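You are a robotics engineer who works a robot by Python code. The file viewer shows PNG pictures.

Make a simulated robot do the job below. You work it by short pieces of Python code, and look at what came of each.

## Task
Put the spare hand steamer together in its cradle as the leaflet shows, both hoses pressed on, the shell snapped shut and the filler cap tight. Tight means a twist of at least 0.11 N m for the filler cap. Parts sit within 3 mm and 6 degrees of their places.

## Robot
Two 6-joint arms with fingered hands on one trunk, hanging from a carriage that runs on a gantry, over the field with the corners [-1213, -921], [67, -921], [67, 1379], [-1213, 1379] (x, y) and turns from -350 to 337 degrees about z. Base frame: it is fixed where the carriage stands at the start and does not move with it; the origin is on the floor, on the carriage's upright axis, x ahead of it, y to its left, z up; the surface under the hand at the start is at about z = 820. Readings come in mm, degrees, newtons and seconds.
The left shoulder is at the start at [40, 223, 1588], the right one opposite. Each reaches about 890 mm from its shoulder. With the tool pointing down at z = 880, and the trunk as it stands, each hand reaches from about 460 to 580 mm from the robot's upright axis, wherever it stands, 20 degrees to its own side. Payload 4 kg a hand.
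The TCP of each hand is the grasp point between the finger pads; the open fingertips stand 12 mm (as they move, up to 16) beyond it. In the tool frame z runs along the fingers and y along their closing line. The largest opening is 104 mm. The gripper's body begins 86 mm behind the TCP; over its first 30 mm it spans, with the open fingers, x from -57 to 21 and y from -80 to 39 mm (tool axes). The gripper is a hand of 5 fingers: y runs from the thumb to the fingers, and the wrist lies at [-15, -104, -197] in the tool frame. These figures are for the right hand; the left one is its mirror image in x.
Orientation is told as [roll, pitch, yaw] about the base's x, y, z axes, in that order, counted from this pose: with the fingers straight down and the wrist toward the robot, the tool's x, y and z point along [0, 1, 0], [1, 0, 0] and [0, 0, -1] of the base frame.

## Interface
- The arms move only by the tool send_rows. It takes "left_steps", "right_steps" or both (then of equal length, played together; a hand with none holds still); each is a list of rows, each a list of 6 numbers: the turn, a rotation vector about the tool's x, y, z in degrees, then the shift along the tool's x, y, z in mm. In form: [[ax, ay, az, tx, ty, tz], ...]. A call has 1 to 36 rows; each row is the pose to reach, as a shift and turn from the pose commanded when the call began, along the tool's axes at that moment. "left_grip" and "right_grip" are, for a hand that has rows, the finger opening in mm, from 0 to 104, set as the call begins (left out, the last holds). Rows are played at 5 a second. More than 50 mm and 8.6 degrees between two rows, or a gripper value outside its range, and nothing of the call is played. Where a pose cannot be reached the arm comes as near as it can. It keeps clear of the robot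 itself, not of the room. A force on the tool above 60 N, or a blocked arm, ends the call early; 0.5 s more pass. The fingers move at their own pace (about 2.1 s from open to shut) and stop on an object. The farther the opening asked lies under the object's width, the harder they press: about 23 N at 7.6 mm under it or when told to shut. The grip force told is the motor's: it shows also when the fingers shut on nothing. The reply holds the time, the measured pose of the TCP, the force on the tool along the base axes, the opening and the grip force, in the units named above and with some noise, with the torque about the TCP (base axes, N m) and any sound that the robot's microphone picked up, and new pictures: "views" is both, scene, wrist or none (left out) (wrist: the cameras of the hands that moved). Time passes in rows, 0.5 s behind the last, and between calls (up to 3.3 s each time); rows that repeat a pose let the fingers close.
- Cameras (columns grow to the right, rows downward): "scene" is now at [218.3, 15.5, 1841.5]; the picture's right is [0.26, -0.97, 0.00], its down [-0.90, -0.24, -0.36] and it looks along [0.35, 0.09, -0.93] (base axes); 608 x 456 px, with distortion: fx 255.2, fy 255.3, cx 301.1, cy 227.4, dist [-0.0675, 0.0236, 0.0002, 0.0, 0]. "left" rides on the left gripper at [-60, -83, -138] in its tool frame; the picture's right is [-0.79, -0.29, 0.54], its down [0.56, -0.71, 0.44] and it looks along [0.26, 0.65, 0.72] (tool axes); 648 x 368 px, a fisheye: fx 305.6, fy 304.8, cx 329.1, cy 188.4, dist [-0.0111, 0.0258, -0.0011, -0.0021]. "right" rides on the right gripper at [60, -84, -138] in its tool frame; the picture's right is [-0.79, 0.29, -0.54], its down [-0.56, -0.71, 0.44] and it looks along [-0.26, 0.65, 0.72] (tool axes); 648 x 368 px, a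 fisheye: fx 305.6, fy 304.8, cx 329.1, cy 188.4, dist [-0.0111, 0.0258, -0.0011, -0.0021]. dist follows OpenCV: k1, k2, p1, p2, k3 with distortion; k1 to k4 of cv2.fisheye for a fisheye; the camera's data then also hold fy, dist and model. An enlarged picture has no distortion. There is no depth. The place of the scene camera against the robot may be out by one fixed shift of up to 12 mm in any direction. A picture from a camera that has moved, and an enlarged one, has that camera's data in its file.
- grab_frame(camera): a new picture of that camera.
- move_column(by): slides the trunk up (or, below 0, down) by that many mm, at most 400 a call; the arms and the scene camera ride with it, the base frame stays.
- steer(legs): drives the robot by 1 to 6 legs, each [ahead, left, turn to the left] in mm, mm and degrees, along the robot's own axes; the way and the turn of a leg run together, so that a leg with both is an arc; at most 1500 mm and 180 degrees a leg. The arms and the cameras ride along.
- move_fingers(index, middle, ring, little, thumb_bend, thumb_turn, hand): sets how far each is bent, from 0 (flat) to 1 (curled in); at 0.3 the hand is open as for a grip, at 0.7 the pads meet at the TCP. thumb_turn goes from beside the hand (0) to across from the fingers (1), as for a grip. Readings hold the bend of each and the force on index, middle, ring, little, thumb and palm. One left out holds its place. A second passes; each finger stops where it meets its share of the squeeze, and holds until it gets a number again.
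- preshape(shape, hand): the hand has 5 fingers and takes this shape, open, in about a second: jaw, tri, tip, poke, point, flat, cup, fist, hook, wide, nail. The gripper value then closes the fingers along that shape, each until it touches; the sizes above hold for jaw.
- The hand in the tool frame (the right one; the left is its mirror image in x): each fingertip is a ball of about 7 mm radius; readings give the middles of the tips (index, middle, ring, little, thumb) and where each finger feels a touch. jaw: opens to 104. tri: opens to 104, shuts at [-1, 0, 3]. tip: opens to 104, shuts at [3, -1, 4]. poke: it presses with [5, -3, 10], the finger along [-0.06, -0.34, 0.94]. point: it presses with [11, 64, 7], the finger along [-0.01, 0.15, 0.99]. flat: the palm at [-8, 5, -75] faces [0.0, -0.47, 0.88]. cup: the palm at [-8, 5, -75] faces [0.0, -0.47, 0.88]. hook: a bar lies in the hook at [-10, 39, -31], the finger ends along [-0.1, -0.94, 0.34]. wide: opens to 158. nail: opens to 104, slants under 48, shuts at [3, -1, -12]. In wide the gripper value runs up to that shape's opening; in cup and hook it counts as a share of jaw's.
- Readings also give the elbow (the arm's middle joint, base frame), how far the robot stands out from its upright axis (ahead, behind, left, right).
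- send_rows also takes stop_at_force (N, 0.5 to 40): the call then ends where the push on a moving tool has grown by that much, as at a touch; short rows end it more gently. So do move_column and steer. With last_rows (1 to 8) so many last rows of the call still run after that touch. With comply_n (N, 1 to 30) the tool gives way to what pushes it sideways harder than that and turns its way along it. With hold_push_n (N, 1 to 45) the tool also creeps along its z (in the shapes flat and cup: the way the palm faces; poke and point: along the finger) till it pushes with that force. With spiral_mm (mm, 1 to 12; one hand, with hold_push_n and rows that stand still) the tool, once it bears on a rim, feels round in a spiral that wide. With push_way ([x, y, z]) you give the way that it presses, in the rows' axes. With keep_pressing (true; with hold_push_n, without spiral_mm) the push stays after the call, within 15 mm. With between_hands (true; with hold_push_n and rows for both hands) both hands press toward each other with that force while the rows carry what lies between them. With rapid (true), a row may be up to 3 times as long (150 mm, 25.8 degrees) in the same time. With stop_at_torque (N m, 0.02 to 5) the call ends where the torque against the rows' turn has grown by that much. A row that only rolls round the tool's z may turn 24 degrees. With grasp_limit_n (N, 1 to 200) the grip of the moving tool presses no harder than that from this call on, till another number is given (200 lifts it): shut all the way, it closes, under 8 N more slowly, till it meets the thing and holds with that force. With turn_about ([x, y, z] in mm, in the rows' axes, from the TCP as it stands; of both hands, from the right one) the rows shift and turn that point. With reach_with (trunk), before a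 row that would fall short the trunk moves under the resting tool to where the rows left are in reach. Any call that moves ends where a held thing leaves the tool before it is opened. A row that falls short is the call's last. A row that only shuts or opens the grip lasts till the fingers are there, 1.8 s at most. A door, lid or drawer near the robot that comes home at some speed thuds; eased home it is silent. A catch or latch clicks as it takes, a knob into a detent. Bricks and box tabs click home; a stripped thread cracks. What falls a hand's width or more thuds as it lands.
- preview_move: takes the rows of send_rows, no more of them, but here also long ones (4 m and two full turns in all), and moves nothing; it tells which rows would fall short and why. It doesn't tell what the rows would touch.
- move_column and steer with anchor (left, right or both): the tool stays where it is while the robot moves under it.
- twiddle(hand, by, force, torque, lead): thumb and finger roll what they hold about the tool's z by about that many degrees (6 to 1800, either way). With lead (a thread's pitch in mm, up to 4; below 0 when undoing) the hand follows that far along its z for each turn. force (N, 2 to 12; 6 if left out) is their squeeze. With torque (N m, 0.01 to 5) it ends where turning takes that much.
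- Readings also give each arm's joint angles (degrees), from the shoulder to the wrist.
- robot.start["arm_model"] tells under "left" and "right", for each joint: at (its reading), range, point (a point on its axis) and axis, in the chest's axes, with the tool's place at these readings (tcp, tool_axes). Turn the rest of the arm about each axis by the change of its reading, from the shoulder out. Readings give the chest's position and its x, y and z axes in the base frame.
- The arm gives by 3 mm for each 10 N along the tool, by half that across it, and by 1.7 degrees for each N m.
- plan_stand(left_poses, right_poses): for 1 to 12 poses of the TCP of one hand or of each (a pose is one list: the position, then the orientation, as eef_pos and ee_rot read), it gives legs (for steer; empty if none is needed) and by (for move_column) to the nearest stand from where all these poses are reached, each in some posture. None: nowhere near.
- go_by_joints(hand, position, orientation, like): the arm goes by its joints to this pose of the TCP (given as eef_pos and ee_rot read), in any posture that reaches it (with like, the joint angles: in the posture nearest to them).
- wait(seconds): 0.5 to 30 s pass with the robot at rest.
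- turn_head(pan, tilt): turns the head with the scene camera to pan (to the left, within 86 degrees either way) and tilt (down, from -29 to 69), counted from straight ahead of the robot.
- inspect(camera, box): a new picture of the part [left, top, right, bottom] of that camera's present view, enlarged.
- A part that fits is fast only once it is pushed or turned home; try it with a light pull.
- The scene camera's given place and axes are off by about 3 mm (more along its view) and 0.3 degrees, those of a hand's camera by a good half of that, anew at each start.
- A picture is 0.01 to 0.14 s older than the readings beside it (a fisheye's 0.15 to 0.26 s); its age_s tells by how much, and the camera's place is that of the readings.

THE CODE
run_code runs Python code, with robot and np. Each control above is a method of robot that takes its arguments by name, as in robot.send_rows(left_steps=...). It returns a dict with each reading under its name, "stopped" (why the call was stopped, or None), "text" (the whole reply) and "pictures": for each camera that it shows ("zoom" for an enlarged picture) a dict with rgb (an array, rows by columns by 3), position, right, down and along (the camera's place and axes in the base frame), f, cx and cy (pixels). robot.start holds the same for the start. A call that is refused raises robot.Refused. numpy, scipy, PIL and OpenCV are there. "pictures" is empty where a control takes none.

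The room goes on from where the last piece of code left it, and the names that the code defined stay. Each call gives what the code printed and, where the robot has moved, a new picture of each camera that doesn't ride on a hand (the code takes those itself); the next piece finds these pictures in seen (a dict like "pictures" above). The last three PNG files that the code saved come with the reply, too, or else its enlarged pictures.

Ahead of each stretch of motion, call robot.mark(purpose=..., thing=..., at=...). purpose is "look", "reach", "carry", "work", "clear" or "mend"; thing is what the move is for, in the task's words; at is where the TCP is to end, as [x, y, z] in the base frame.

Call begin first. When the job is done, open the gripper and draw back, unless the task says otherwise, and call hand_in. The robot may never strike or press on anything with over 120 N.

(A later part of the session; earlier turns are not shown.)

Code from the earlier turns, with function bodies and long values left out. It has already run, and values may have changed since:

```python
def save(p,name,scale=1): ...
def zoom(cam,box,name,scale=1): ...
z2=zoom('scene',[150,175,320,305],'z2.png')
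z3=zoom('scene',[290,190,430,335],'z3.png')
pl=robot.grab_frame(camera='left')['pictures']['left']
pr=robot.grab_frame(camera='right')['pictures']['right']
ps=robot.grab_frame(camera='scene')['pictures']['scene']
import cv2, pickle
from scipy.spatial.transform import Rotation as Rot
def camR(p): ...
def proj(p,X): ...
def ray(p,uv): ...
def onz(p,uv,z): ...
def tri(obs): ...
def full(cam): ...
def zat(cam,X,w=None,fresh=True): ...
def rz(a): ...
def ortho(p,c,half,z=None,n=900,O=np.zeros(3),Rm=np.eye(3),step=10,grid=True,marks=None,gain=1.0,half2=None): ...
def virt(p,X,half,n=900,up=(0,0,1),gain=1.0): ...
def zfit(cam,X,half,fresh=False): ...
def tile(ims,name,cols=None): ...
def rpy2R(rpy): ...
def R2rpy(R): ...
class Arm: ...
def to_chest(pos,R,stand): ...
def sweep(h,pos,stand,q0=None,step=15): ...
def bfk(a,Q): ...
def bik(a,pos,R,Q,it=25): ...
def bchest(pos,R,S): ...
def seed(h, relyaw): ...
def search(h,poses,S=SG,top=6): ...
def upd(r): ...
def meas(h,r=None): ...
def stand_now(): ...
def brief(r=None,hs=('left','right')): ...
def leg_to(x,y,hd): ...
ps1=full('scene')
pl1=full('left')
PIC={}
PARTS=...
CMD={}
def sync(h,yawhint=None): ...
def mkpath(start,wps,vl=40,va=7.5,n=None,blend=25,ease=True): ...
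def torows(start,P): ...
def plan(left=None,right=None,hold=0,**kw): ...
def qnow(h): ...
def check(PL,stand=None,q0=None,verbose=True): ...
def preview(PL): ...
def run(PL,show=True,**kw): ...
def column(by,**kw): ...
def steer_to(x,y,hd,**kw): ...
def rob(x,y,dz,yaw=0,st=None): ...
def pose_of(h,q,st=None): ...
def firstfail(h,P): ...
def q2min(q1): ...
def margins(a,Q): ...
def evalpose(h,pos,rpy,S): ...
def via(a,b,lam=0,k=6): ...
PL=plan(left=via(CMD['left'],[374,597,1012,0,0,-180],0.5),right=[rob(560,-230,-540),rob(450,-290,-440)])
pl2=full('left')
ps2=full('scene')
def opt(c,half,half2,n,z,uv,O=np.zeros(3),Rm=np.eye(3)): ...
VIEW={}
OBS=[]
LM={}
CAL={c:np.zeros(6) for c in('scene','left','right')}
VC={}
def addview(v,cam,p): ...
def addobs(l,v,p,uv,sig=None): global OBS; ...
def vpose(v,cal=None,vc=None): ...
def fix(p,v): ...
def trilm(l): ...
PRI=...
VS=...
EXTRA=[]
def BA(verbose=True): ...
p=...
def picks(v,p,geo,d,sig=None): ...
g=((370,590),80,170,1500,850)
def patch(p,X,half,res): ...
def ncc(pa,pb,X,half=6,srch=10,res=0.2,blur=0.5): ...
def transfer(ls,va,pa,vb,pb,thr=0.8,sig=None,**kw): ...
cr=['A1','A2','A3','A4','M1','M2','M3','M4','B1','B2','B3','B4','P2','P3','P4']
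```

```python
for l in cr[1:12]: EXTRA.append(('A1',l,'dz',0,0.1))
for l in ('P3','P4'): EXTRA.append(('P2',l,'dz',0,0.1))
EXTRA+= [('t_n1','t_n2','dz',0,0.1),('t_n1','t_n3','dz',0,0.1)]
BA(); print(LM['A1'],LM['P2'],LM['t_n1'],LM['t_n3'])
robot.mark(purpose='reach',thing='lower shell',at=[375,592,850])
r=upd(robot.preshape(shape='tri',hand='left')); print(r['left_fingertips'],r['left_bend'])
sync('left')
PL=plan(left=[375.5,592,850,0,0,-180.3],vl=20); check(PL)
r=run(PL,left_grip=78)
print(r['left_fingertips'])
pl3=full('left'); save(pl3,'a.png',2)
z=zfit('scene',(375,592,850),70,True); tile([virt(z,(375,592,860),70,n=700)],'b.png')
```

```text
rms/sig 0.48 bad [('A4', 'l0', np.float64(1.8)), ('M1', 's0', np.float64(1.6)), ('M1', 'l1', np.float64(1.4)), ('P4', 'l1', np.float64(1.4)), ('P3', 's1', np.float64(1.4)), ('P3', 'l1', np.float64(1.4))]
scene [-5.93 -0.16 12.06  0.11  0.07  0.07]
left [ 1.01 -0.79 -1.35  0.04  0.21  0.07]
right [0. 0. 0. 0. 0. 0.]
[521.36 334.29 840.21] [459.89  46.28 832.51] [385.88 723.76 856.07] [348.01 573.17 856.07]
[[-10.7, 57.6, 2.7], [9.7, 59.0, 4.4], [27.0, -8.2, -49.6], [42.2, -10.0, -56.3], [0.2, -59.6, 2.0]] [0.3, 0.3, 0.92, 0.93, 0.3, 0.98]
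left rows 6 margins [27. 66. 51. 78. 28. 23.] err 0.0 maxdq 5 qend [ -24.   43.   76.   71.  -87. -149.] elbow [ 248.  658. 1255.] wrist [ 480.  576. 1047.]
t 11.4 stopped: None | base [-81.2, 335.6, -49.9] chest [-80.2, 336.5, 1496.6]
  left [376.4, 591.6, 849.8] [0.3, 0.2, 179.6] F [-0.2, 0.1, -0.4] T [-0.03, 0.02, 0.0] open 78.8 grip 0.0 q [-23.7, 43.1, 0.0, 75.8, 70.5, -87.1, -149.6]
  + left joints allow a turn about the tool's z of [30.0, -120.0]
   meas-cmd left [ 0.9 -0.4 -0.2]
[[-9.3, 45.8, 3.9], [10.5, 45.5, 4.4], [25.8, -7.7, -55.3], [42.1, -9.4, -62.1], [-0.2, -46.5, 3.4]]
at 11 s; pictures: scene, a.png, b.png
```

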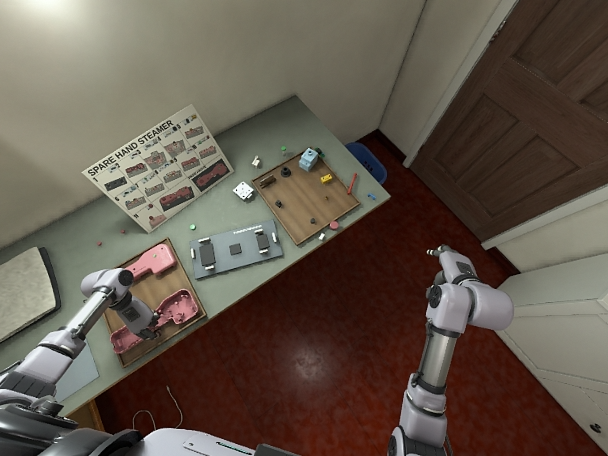

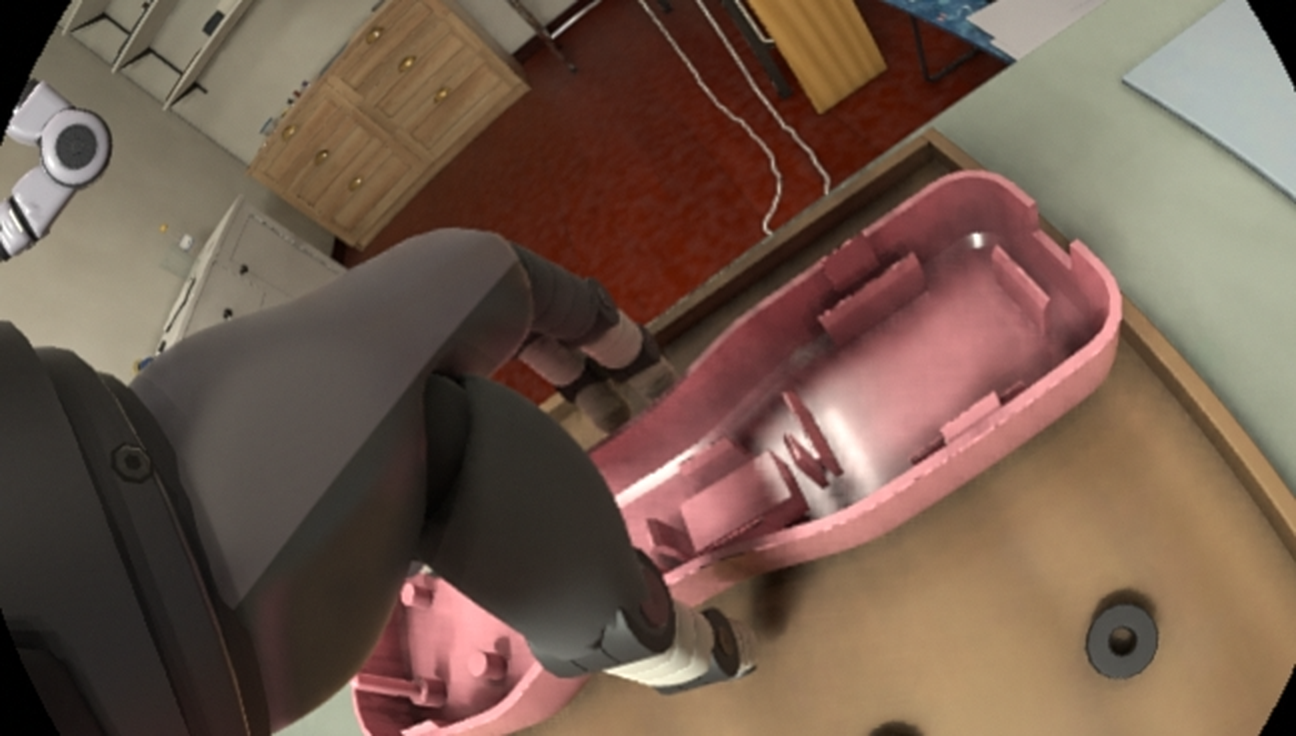

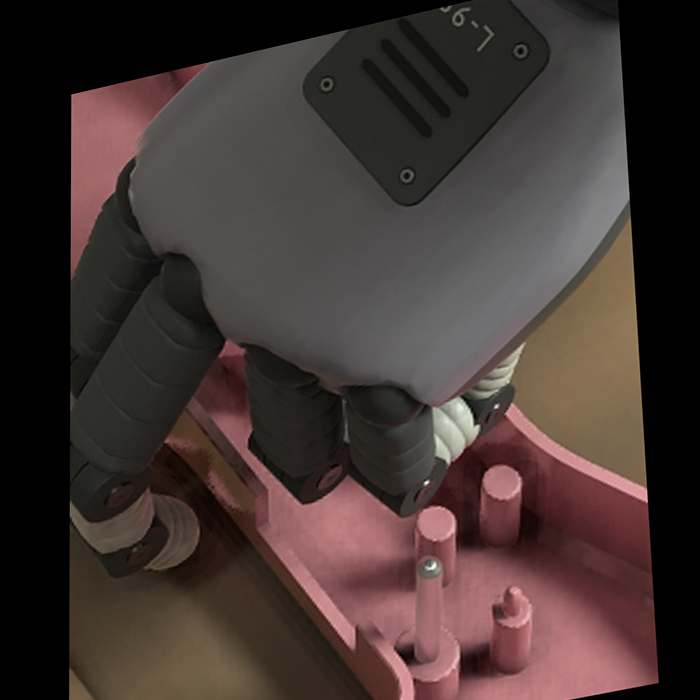

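```python
def hold(h,n=1): return {h:np.tile(CMD[h],(n,1))}
r=run(hold('left',1),left_grip=40)
print(r['left_fingertips'],r['left_finger forces'])
pl4=full('left'); ps4=full('scene')
PIC['l4_tail']=zfit('left',(375,660,845),85)
PIC['s4_shell']=zfit('scene',(370,585,835),150)
addview('l4','left',pl4); addview('s4','scene',ps4); G4=meas('left'); C4=CMD['left'].copy()
ortho(fix(PIC['l4_tail'],'l4'),(375,590,856),70,half2=160,n=1500,step=20).save('a.png')
ortho(fix(PIC['s4_shell'],'s4'),(375,590,856),70,half2=160,n=1500,step=20).save('b.png')
```

```text
t 12.9 stopped: None | base [-81.2, 335.6, -49.9] chest [-80.3, 336.5, 1496.6]
  left [376.3, 591.6, 849.5] [0.3, 0.3, 179.7] F [-0.3, 0.0, -0.2] T [0.0, -0.04, 0.02] open 46.4 grip 22.5 q [-23.8, 43.1, 0.0, 75.7, 70.5, -87.0, -149.5]
  + left_mean force [0.0, 0.05, -0.07]
  + left_touch [[-9.1, 27.7, 4.1], [10.6, 28.1, 4.6], None, None, [-0.4, -27.4, 3.3]]
  + right_mean force [-0.26, -0.05, -0.02]
  + left joints allow a turn about the tool's z of [30.0, -120.0]
   meas-cmd left [ 0.8 -0.4 -0.5]
[[-8.0, 32.1, 4.4], [10.5, 31.4, 3.9], [25.9, -7.4, -62.0], [41.7, -9.5, -65.8], [0.3, -32.0, 3.1]] [10.6, 11.4, 0.1, 0.0, 21.8, 0.0]
at 13 s; pictures: scene, a.png, b.png
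```

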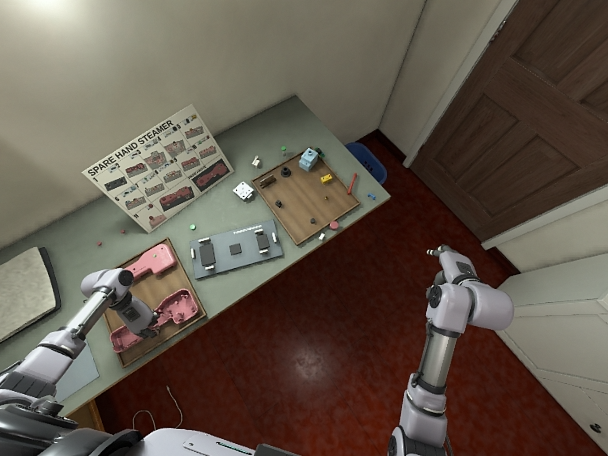

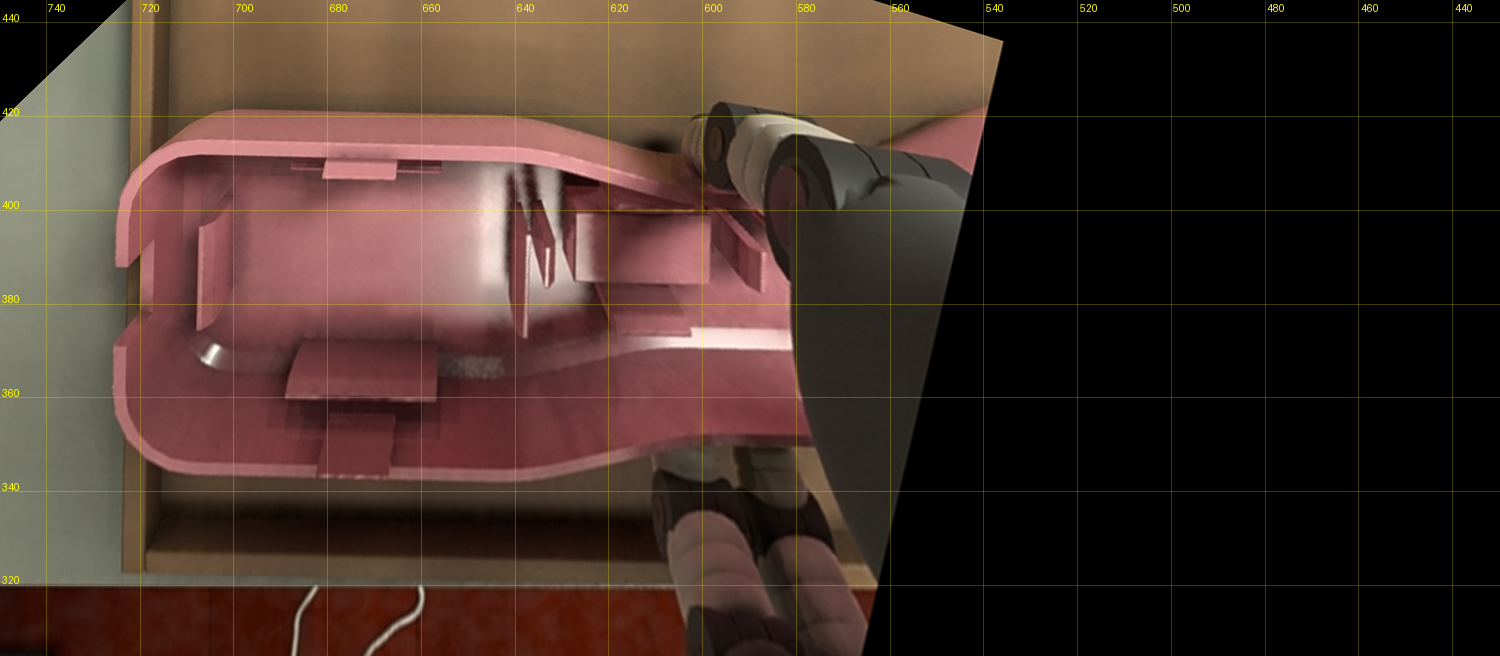

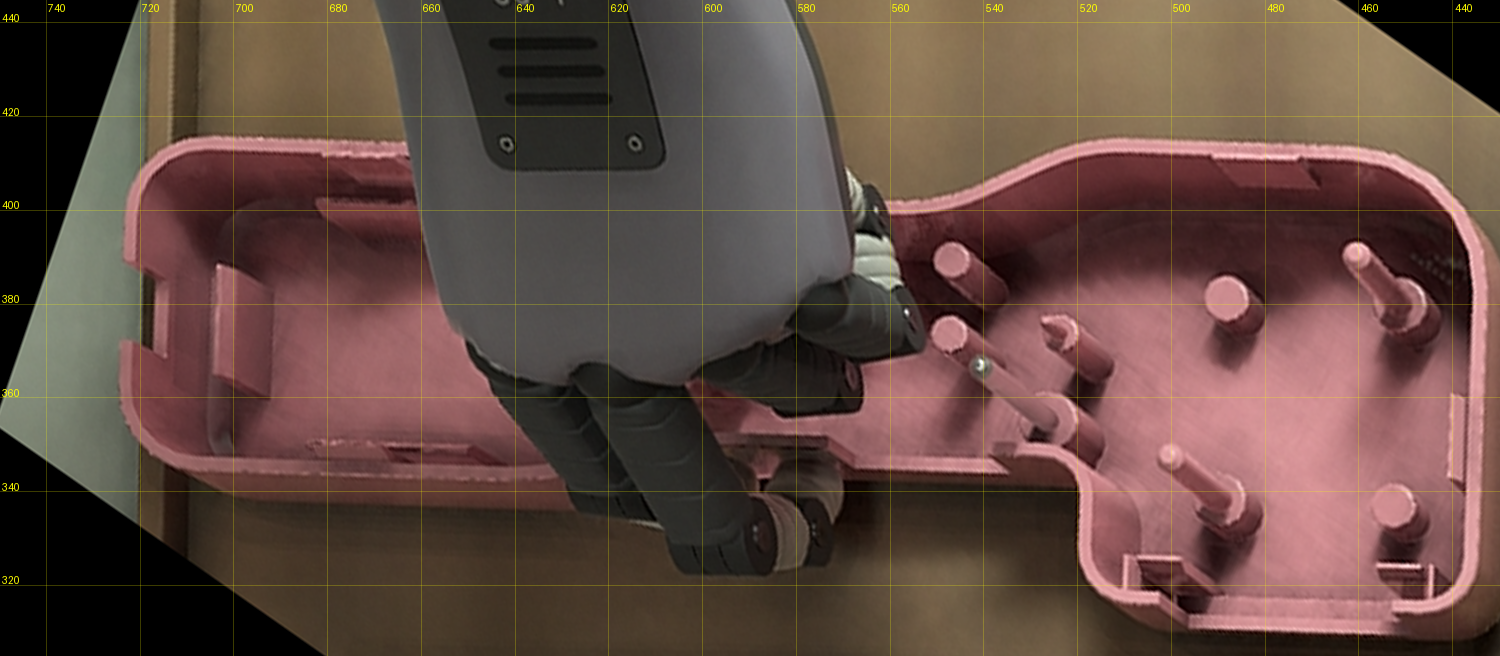

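```python
d=LM['P4']-LM['P3']; a1=np.degrees(np.arctan2(d[1],d[0])); d=LM['P2']-LM['P3']; a2=np.degrees(np.arctan2(d[1],d[0]))+90
d=(LM['A3']+LM['A4']-LM['M3']-LM['M4']); print(a1,a2)
CY=a1-90   # cradle frame: x toward the steam plate (away from robot), y toward the head
CO=np.r_[((LM['P2']+LM['P4'])/2)[:2],0]; CR=rz(CY); print(CO,CY)
def toC(X): return (np.asarray(X)-CO)@CR
def frC(X): return np.asarray(X,float)@CR.T+CO
for l in cr: print(l,toC(LM[l]))
ortho(fix(PIC['s2_cradle'],'s2'),(0,0,850),80,half2=170,n=1500,step=10,O=CO,Rm=CR).save('a.png')
ortho(fix(PIC['l1_cradle'],'l1'),(0,0,850),80,half2=170,n=1500,step=10,O=CO,Rm=CR).save('b.png')
```

```text
71.07075618863813 70.94611968754067
[443.44 224.39   0.  ] -18.92924381136187
A1 [ 38.05 129.23 840.21]
A2 [ 37.97  79.51 840.21]
A3 [-35.57  79.59 840.21]
A4 [-35.25 128.69 840.21]
M1 [ 11.3   19.7  840.23]
M2 [ 11.17 -19.68 840.22]
M3 [-23.49 -19.54 840.2 ]
M4 [-23.37  19.5  840.22]
B1 [ 19.03 -84.67 840.2 ]
B2 [  19.12 -123.64  840.22]
B3 [ -31.6  -123.65  840.21]
B4 [-31.38 -84.66 840.21]
P2 [  73.34 -163.15  832.51]
P3 [ -73.34 -162.83  832.52]
P4 [-73.34 163.15 832.51]
at 13 s; pictures: a.png, b.png
```

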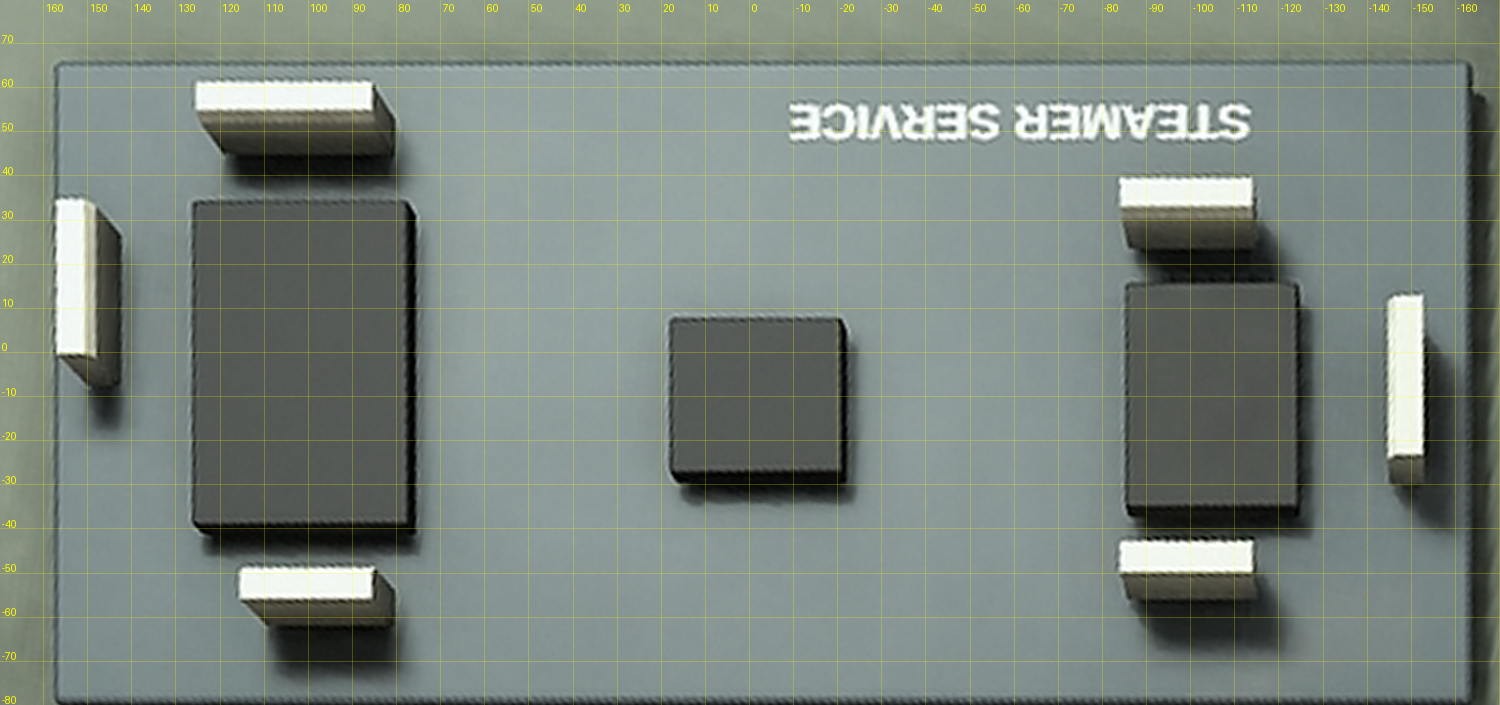

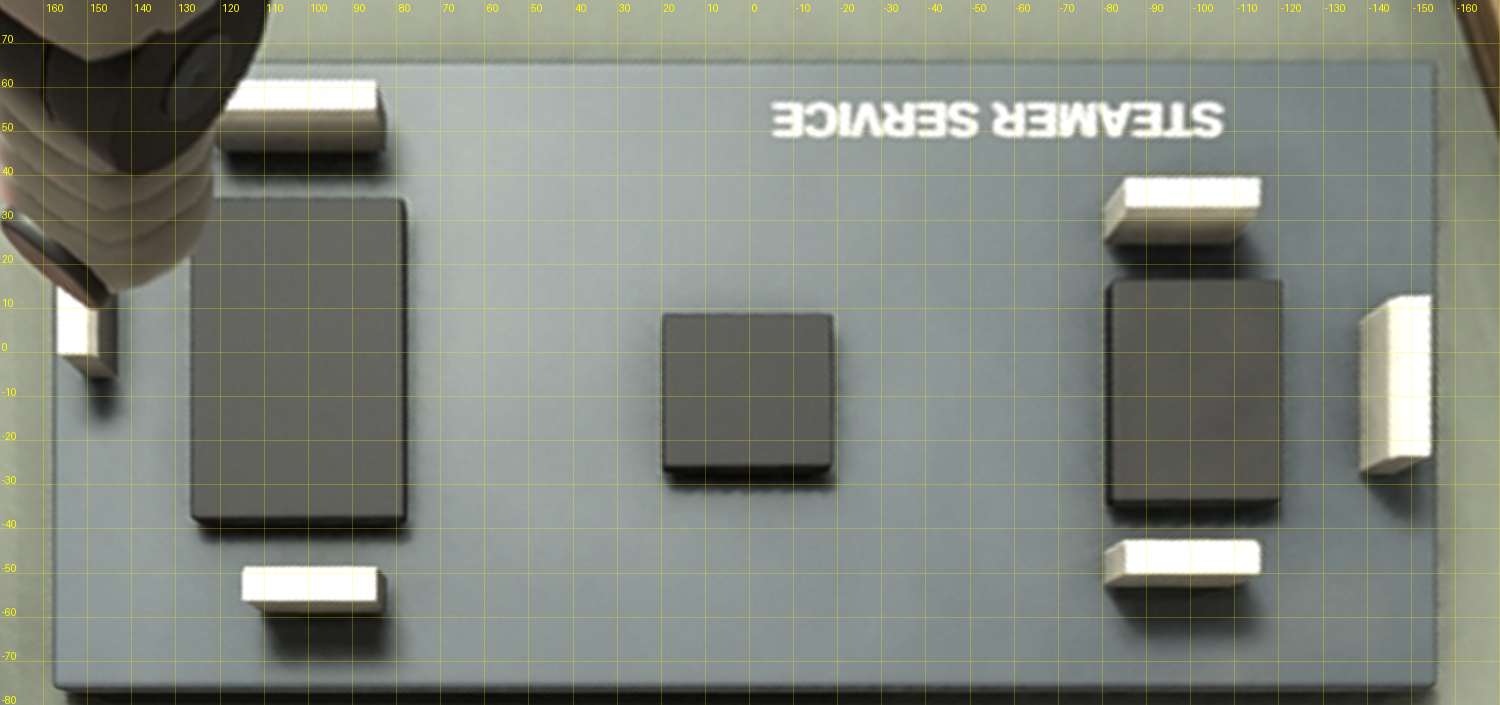

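```python
T=frC([-5.8,-11.9,884]); print(T)
c=CMD['left'].copy(); a=c.copy(); a[2]=912
b=np.r_[T[:2],912,0,0,-17.9]
PL=plan(left=[a]+via(a,b,-0.3)+[np.r_[T,0,0,-17.9]],blend=20,va=7.0); check(PL); p=preview(PL)
assert 'every row' in p['text']
robot.mark(purpose='carry',thing='lower shell',at=[float(T[0]),float(T[1]),863])
r=run(PL); print(r['left_fingertips'])
pl5=full('left'); ps5=full('scene'); addview('l5','left',pl5); addview('s5','scene',ps5)
PIC['l5']=zfit('left',frC([0,-90,870]),90); PIC['s5']=zfit('scene',frC([0,0,860]),170)
save(pl5,'c.png',2)
ortho(fix(PIC['s5'],'s5'),(0,0,890),80,half2=170,n=1500,step=10,O=CO,Rm=CR).save('a.png')
ortho(fix(PIC['l5'],'l5'),(0,0,890),80,half2=170,n=1500,step=10,O=CO,Rm=CR).save('b.png')
```

```text
[434.09 215.01 884.  ]
left rows 28 margins [31. 13. 40. 75. 29. 25.] err 0.0 maxdq 9 qend [ -7.  -1.  85. -27. -48.  44.] elbow [ 103.  456. 1151.] wrist [ 339.  261. 1081.]
preview: every row is in reach
left fingertips at the last pose, as now bent (base frame): [[463.0, 197.0, 881.0], [468.0, 214.0, 881.0], [436.0, 242.0, 946.0], [438.0, 258.0, 951.0], [404.0, 225.0, 882.0]]
t 19.0 stopped: None | base [-81.2, 335.6, -49.9] chest [-80.3, 336.5, 1496.6]
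  left [435.2, 213.7, 885.0] [0.0, -0.1, -18.0] F [-0.4, 0.0, -0.7] T [-0.02, 0.0, -0.03] open 46.4 grip 18.9 q [-7.2, -0.9, 0.0, 84.8, -26.4, -47.8, 44.1]
  + left_touch [[-9.1, 26.6, 4.0], [10.3, 27.4, 3.4], None, None, [-0.3, -26.7, 2.7]]
  + left joints allow a turn about the tool's z of [200.0, -140.0]
   meas-cmd left [ 1.1 -1.3  1. ]
[[-8.0, 32.1, 4.4], [9.5, 31.2, 4.3], [26.5, -5.6, -65.9], [41.9, -7.8, -71.1], [-0.5, -32.4, 2.9]]
at 19 s; pictures: scene, c.png, a.png, b.png
```

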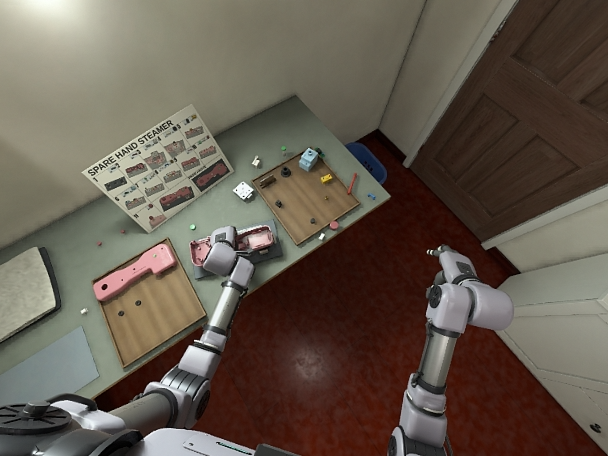

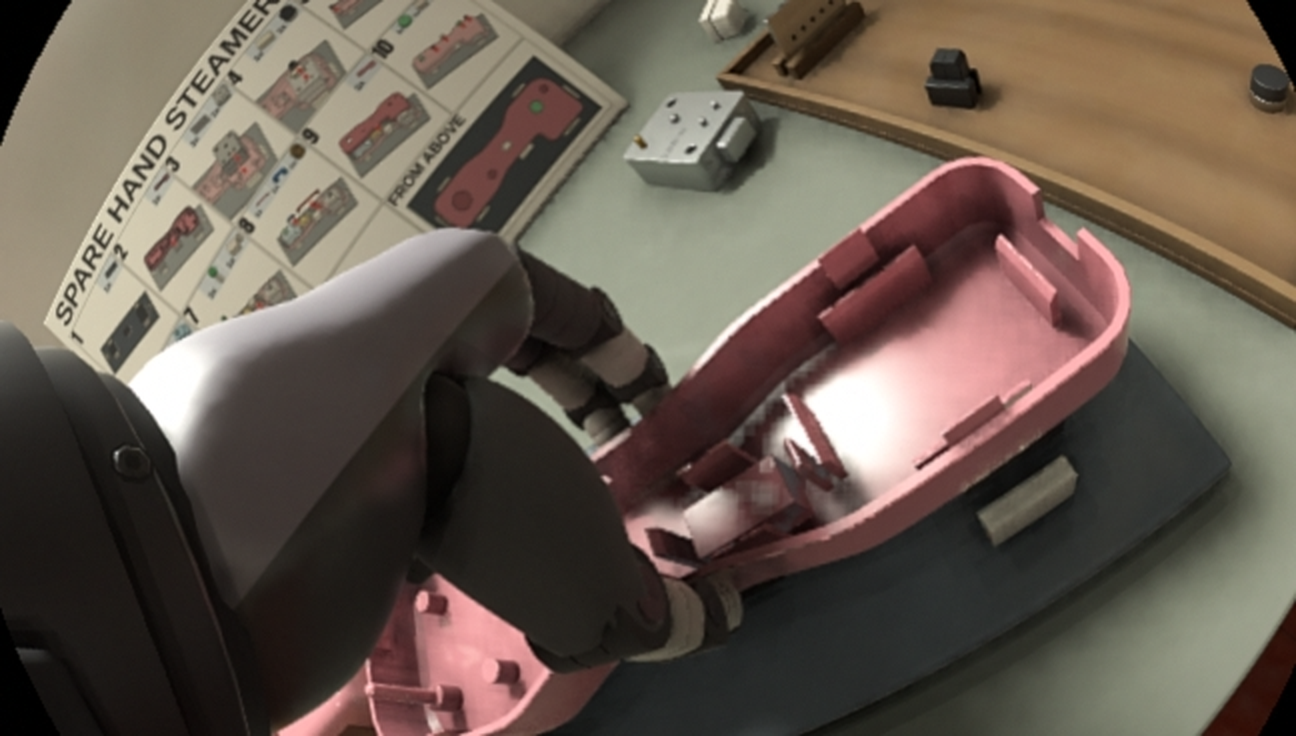

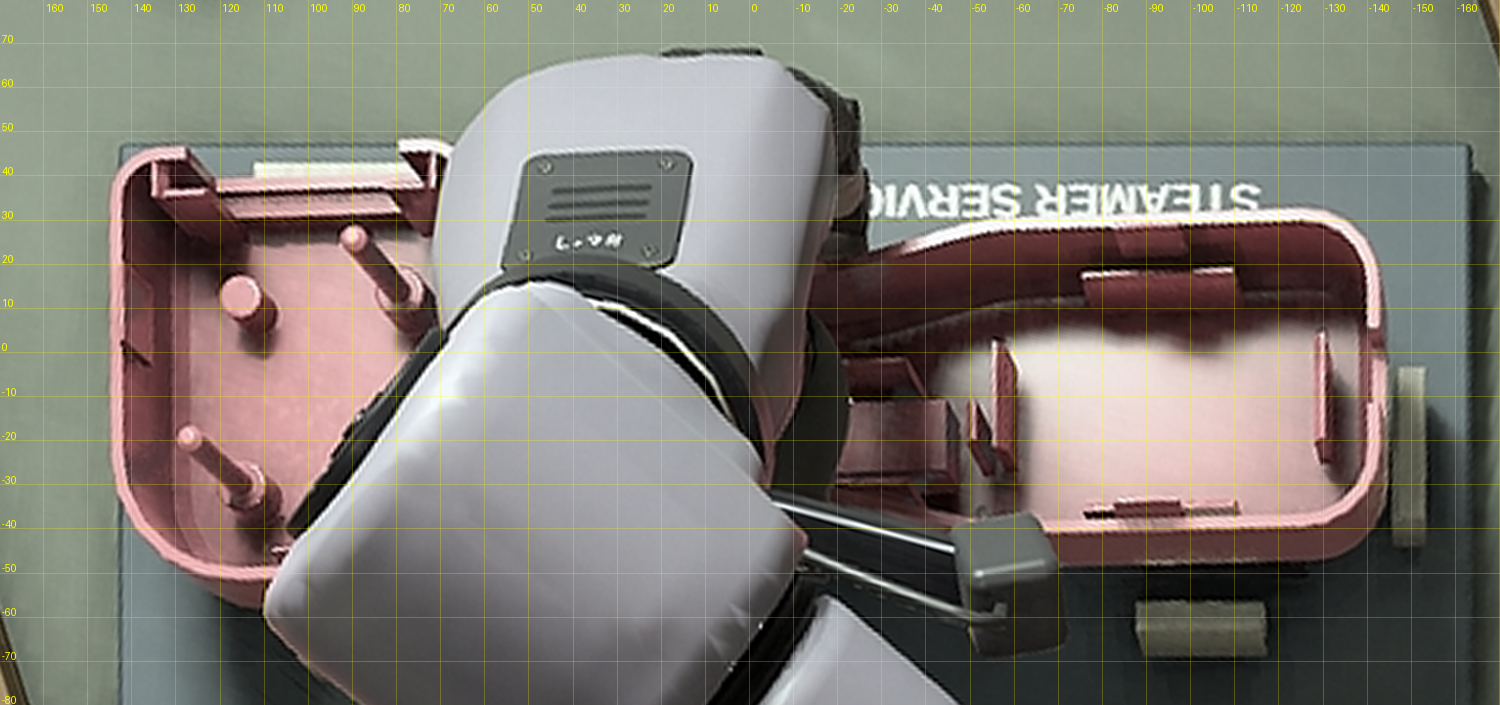

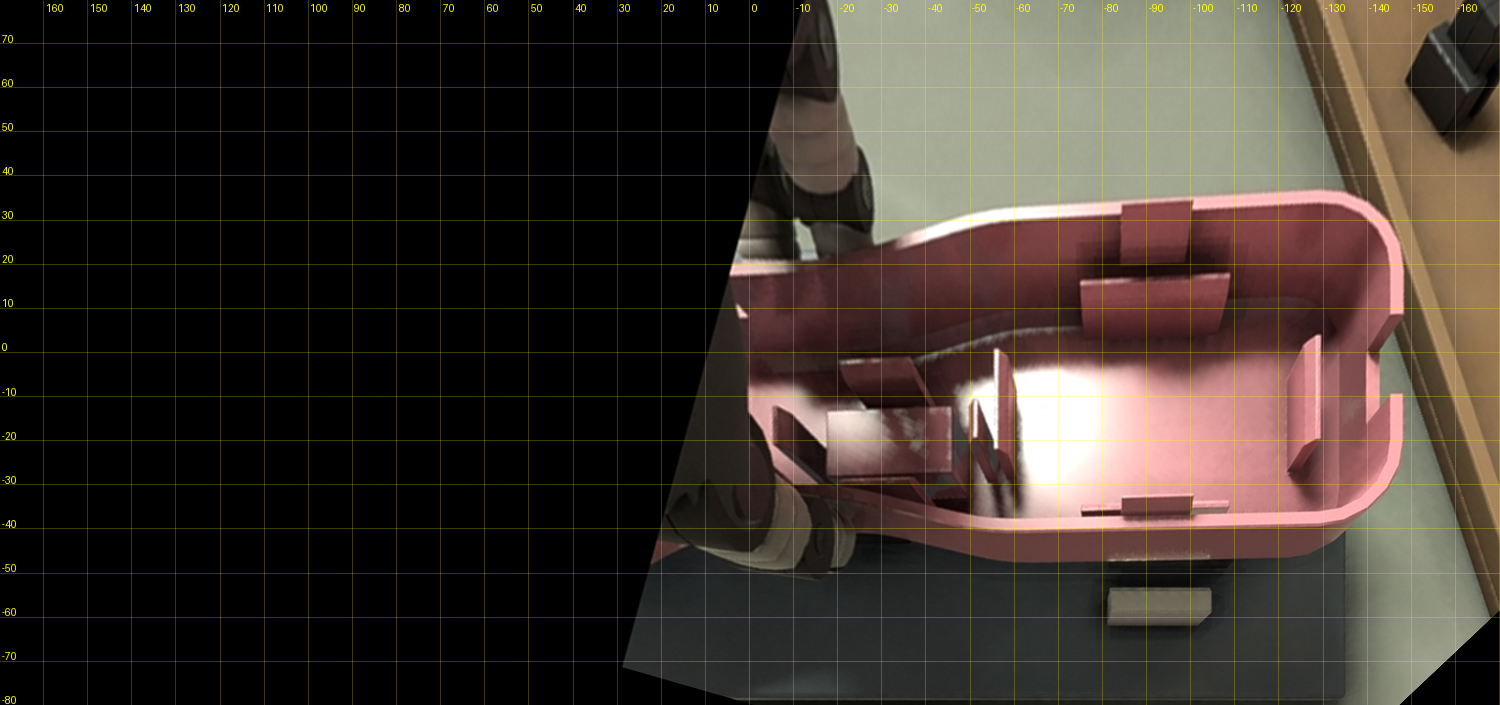

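```python
LT=np.array([844.93,499.27,1081.15]); LB=np.array([694.92,478.93,822.83]); LR=np.array([753.61,60.34,822.8])
lx=LT-LB; LH=np.linalg.norm(lx); lx/=LH; ly=LB-LR; ly-=lx*(ly@lx); LW=np.linalg.norm(ly); ly/=LW; LRm=np.stack([lx,ly,np.cross(lx,ly)],1); print(LH,LW)
def leaf(cam,a,b,half,n=750,half2=None,gain=1.2):
    c=np.array([LH*(1-b),-LW*a,0]); z=zfit(cam,LRm@c+LB,max(half,half2 or 0)*1.2); return ortho(z,c,half,n=n,O=LB,Rm=LRm,grid=False,half2=half2,gain=gain)
tile([leaf('left',a,b,48) for a,b in((0.88,0.28),(0.31,0.55),(0.5,0.55),(0.12,0.55))],'a.png',2)
tile([leaf('left',a,b,48) for a,b in((0.5,0.28),(0.69,0.28),(0.69,0.55),(0.88,0.55))],'b.png',2)
leaf('left',0.8,0.83,45,n=1400,half2=90).save('c.png')
for k in('boiler','cord','plate','trigger','thermo'): PIC['l5_'+k]=zfit('left',PARTS[k],50)
```

```text
299.4093153193468 422.68335269595843
at 19 s; pictures: a.png, b.png, c.png
```

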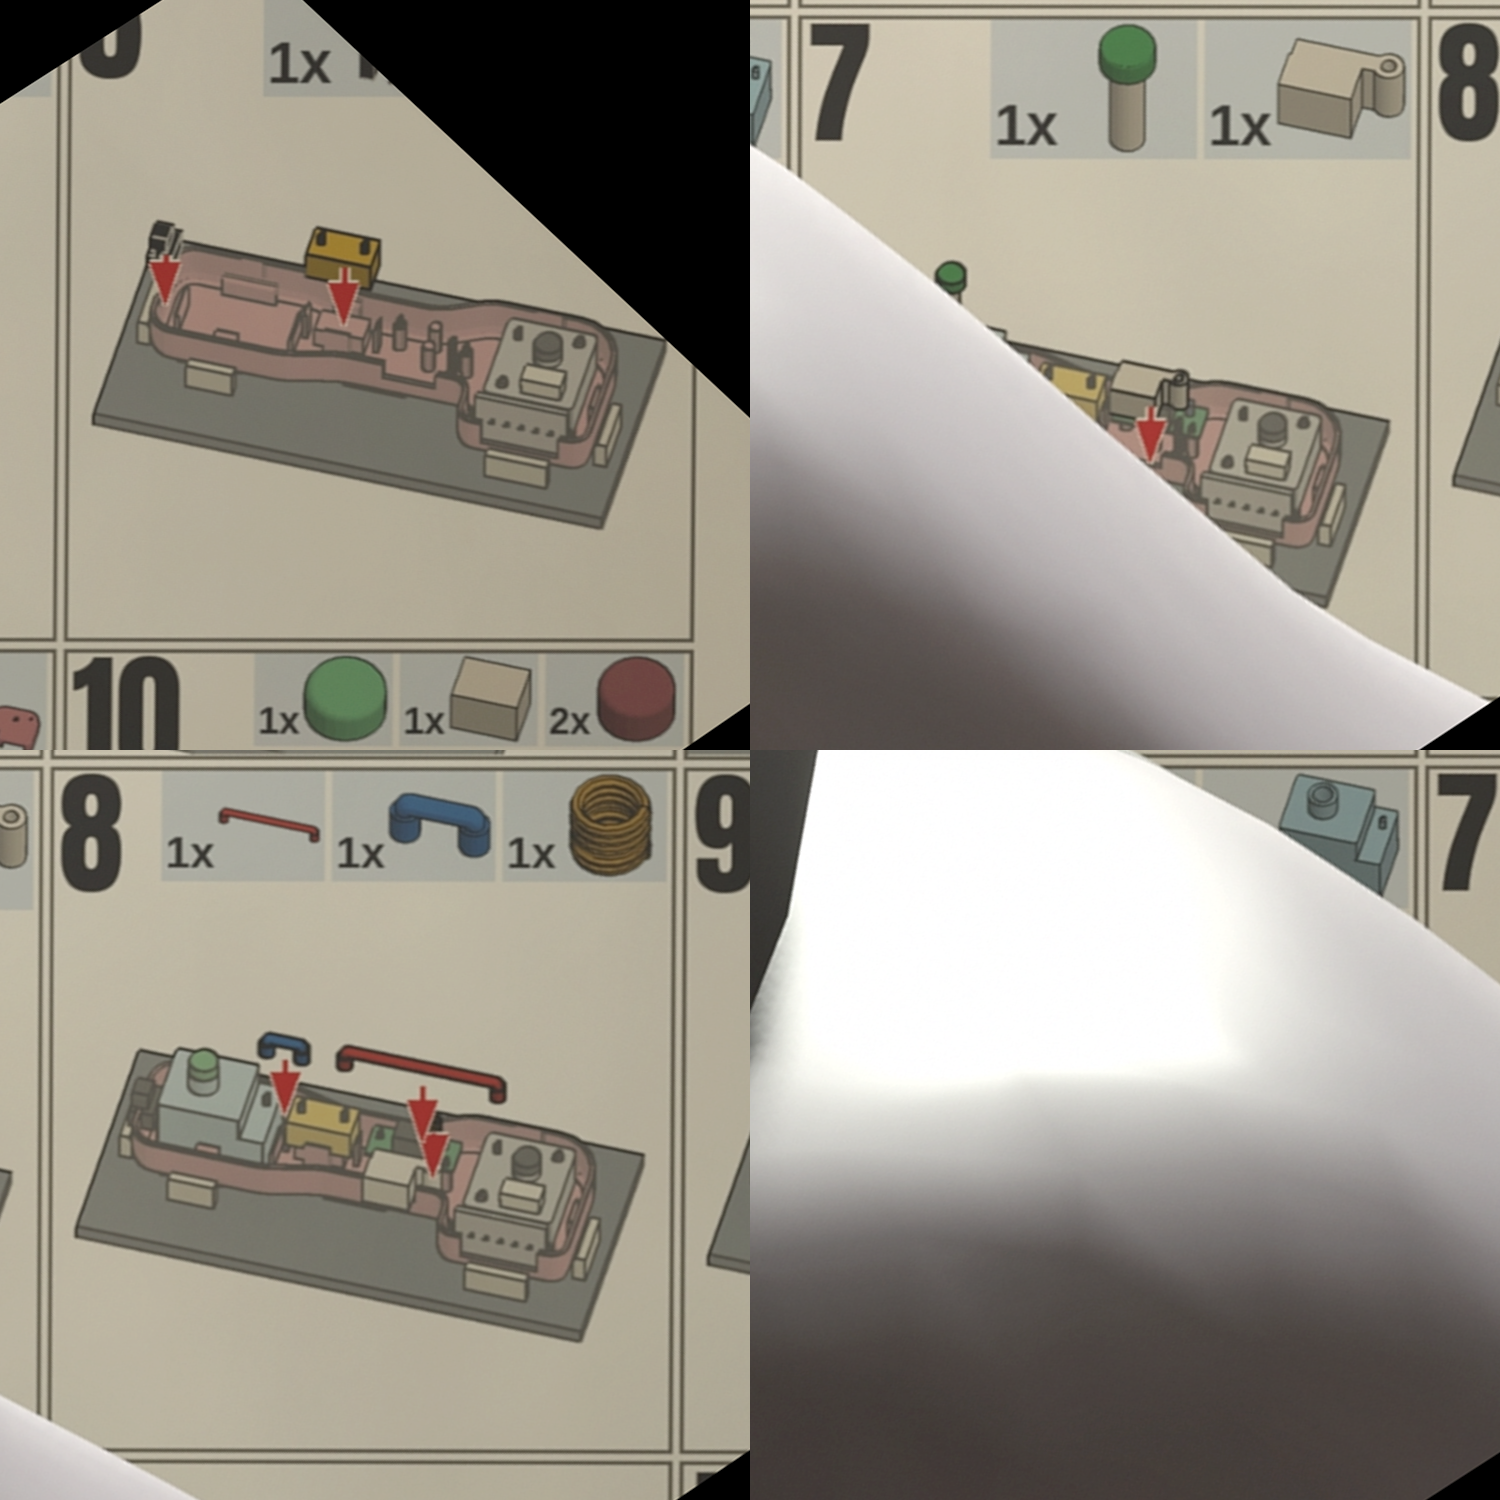

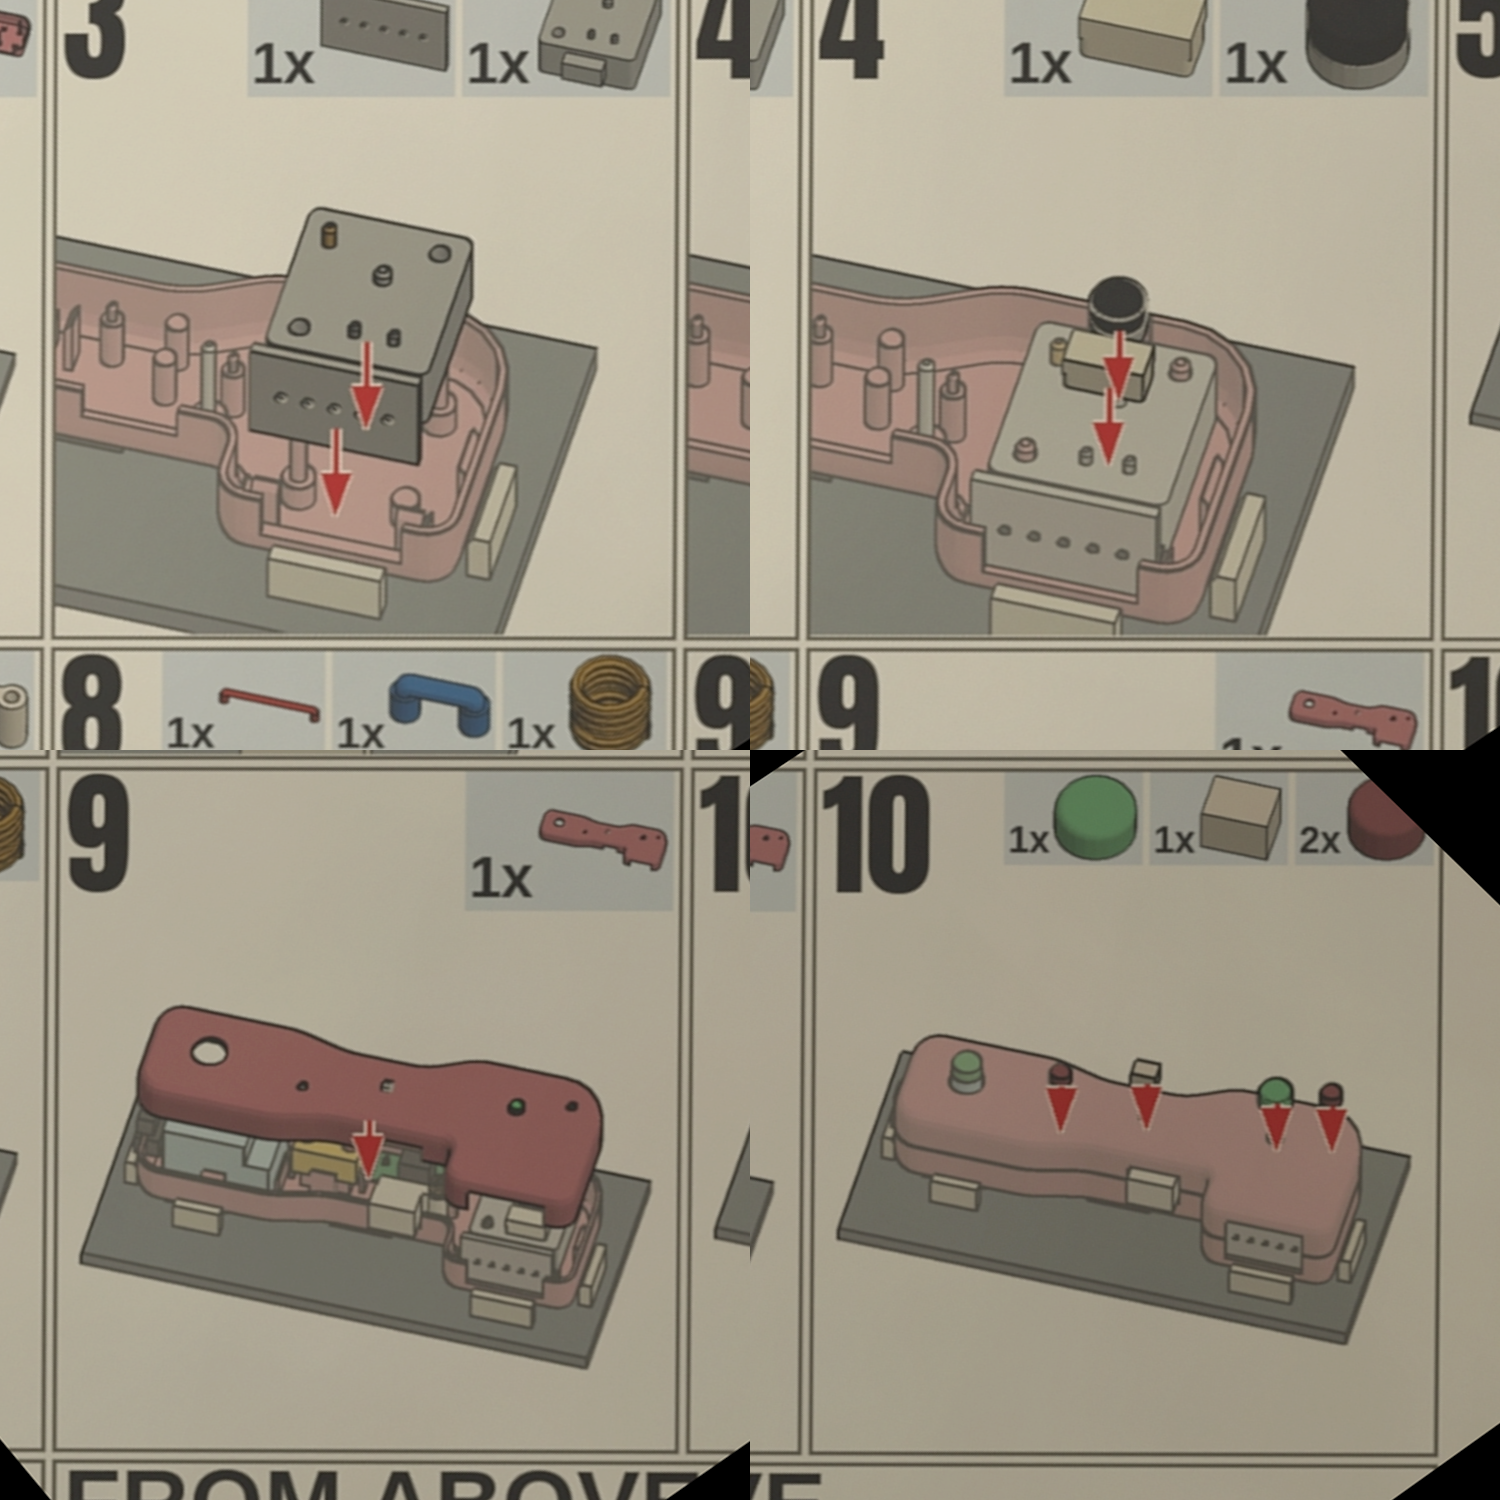

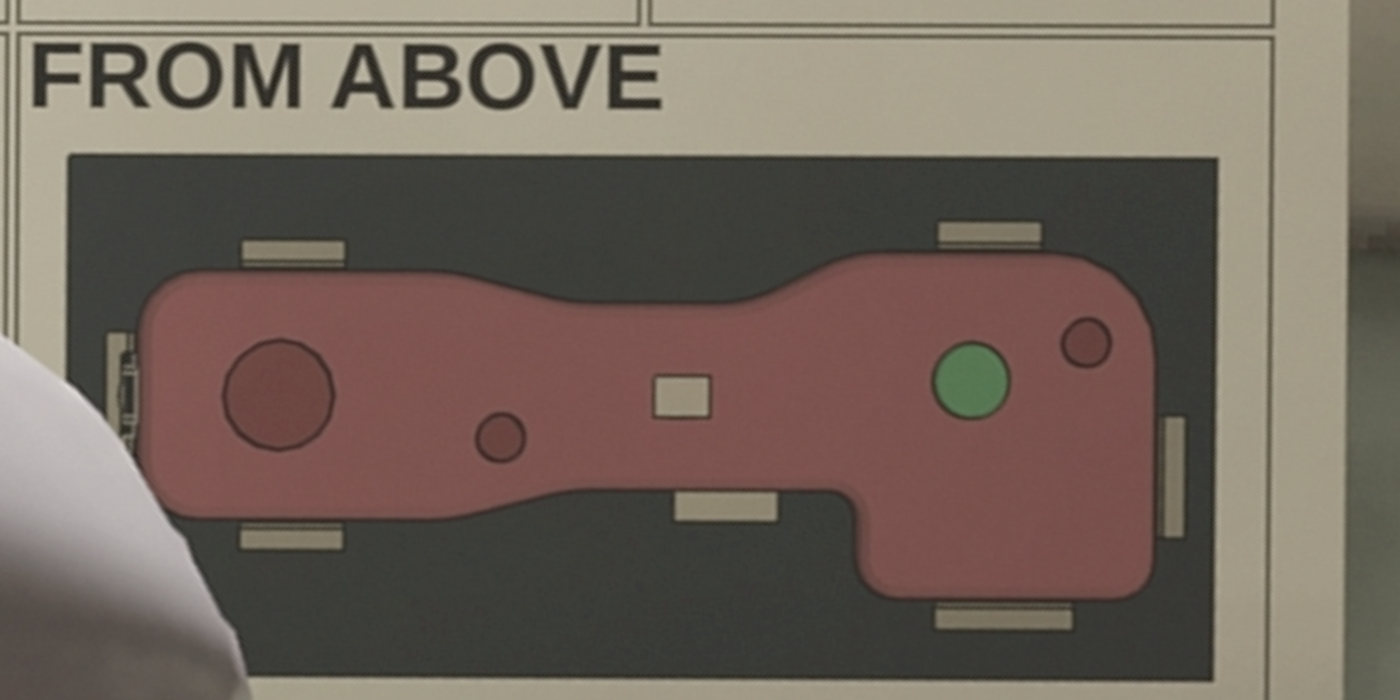

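```python
c=CMD['left'].copy(); c[:3]+=CR@np.array([0.6,-0.2,0]); c[5]-=0.85
P=np.array([np.r_[c[:2],z,c[3:]] for z in (879,875,871,868,866,864,862,860.5,859)])
r=run({'left':P},stop_at_force=7); print(r['left_fingertips'])
pl6=full('left'); ps6=full('scene'); addview('l6','left',pl6); addview('s6','scene',ps6)
PIC['s6']=zfit('scene',frC([0,0,860]),170)
save(pl6,'c.png',2)
ortho(fix(PIC['s6'],'s6'),(0,0,869.5),80,half2=170,n=1500,step=10,O=CO,Rm=CR).save('a.png')
```

```text
t 21.0 stopped: None | base [-81.3, 335.6, -49.9] chest [-80.2, 336.5, 1496.7]
  left [435.2, 213.9, 863.6] [0.0, -0.1, -18.7] F [-2.2, -0.3, 4.7] T [0.02, -0.01, 0.04] open 46.0 grip 18.9 q [-6.1, -0.6, 0.0, 79.2, -27.6, -43.5, 46.0]
  + left_touch [[-9.0, 26.3, 4.8], [9.9, 26.8, 3.6], None, None, [-0.3, -28.8, 2.7]]
  + left joints allow a turn about the tool's z of [170.0, -140.0]
   meas-cmd left [ 0.6 -0.7  4.6]
[[-8.0, 32.1, 4.4], [9.5, 31.2, 4.3], [26.5, -5.6, -65.9], [41.9, -7.8, -71.1], [-0.3, -32.1, 2.8]]
at 21 s; pictures: scene, c.png, a.png
```

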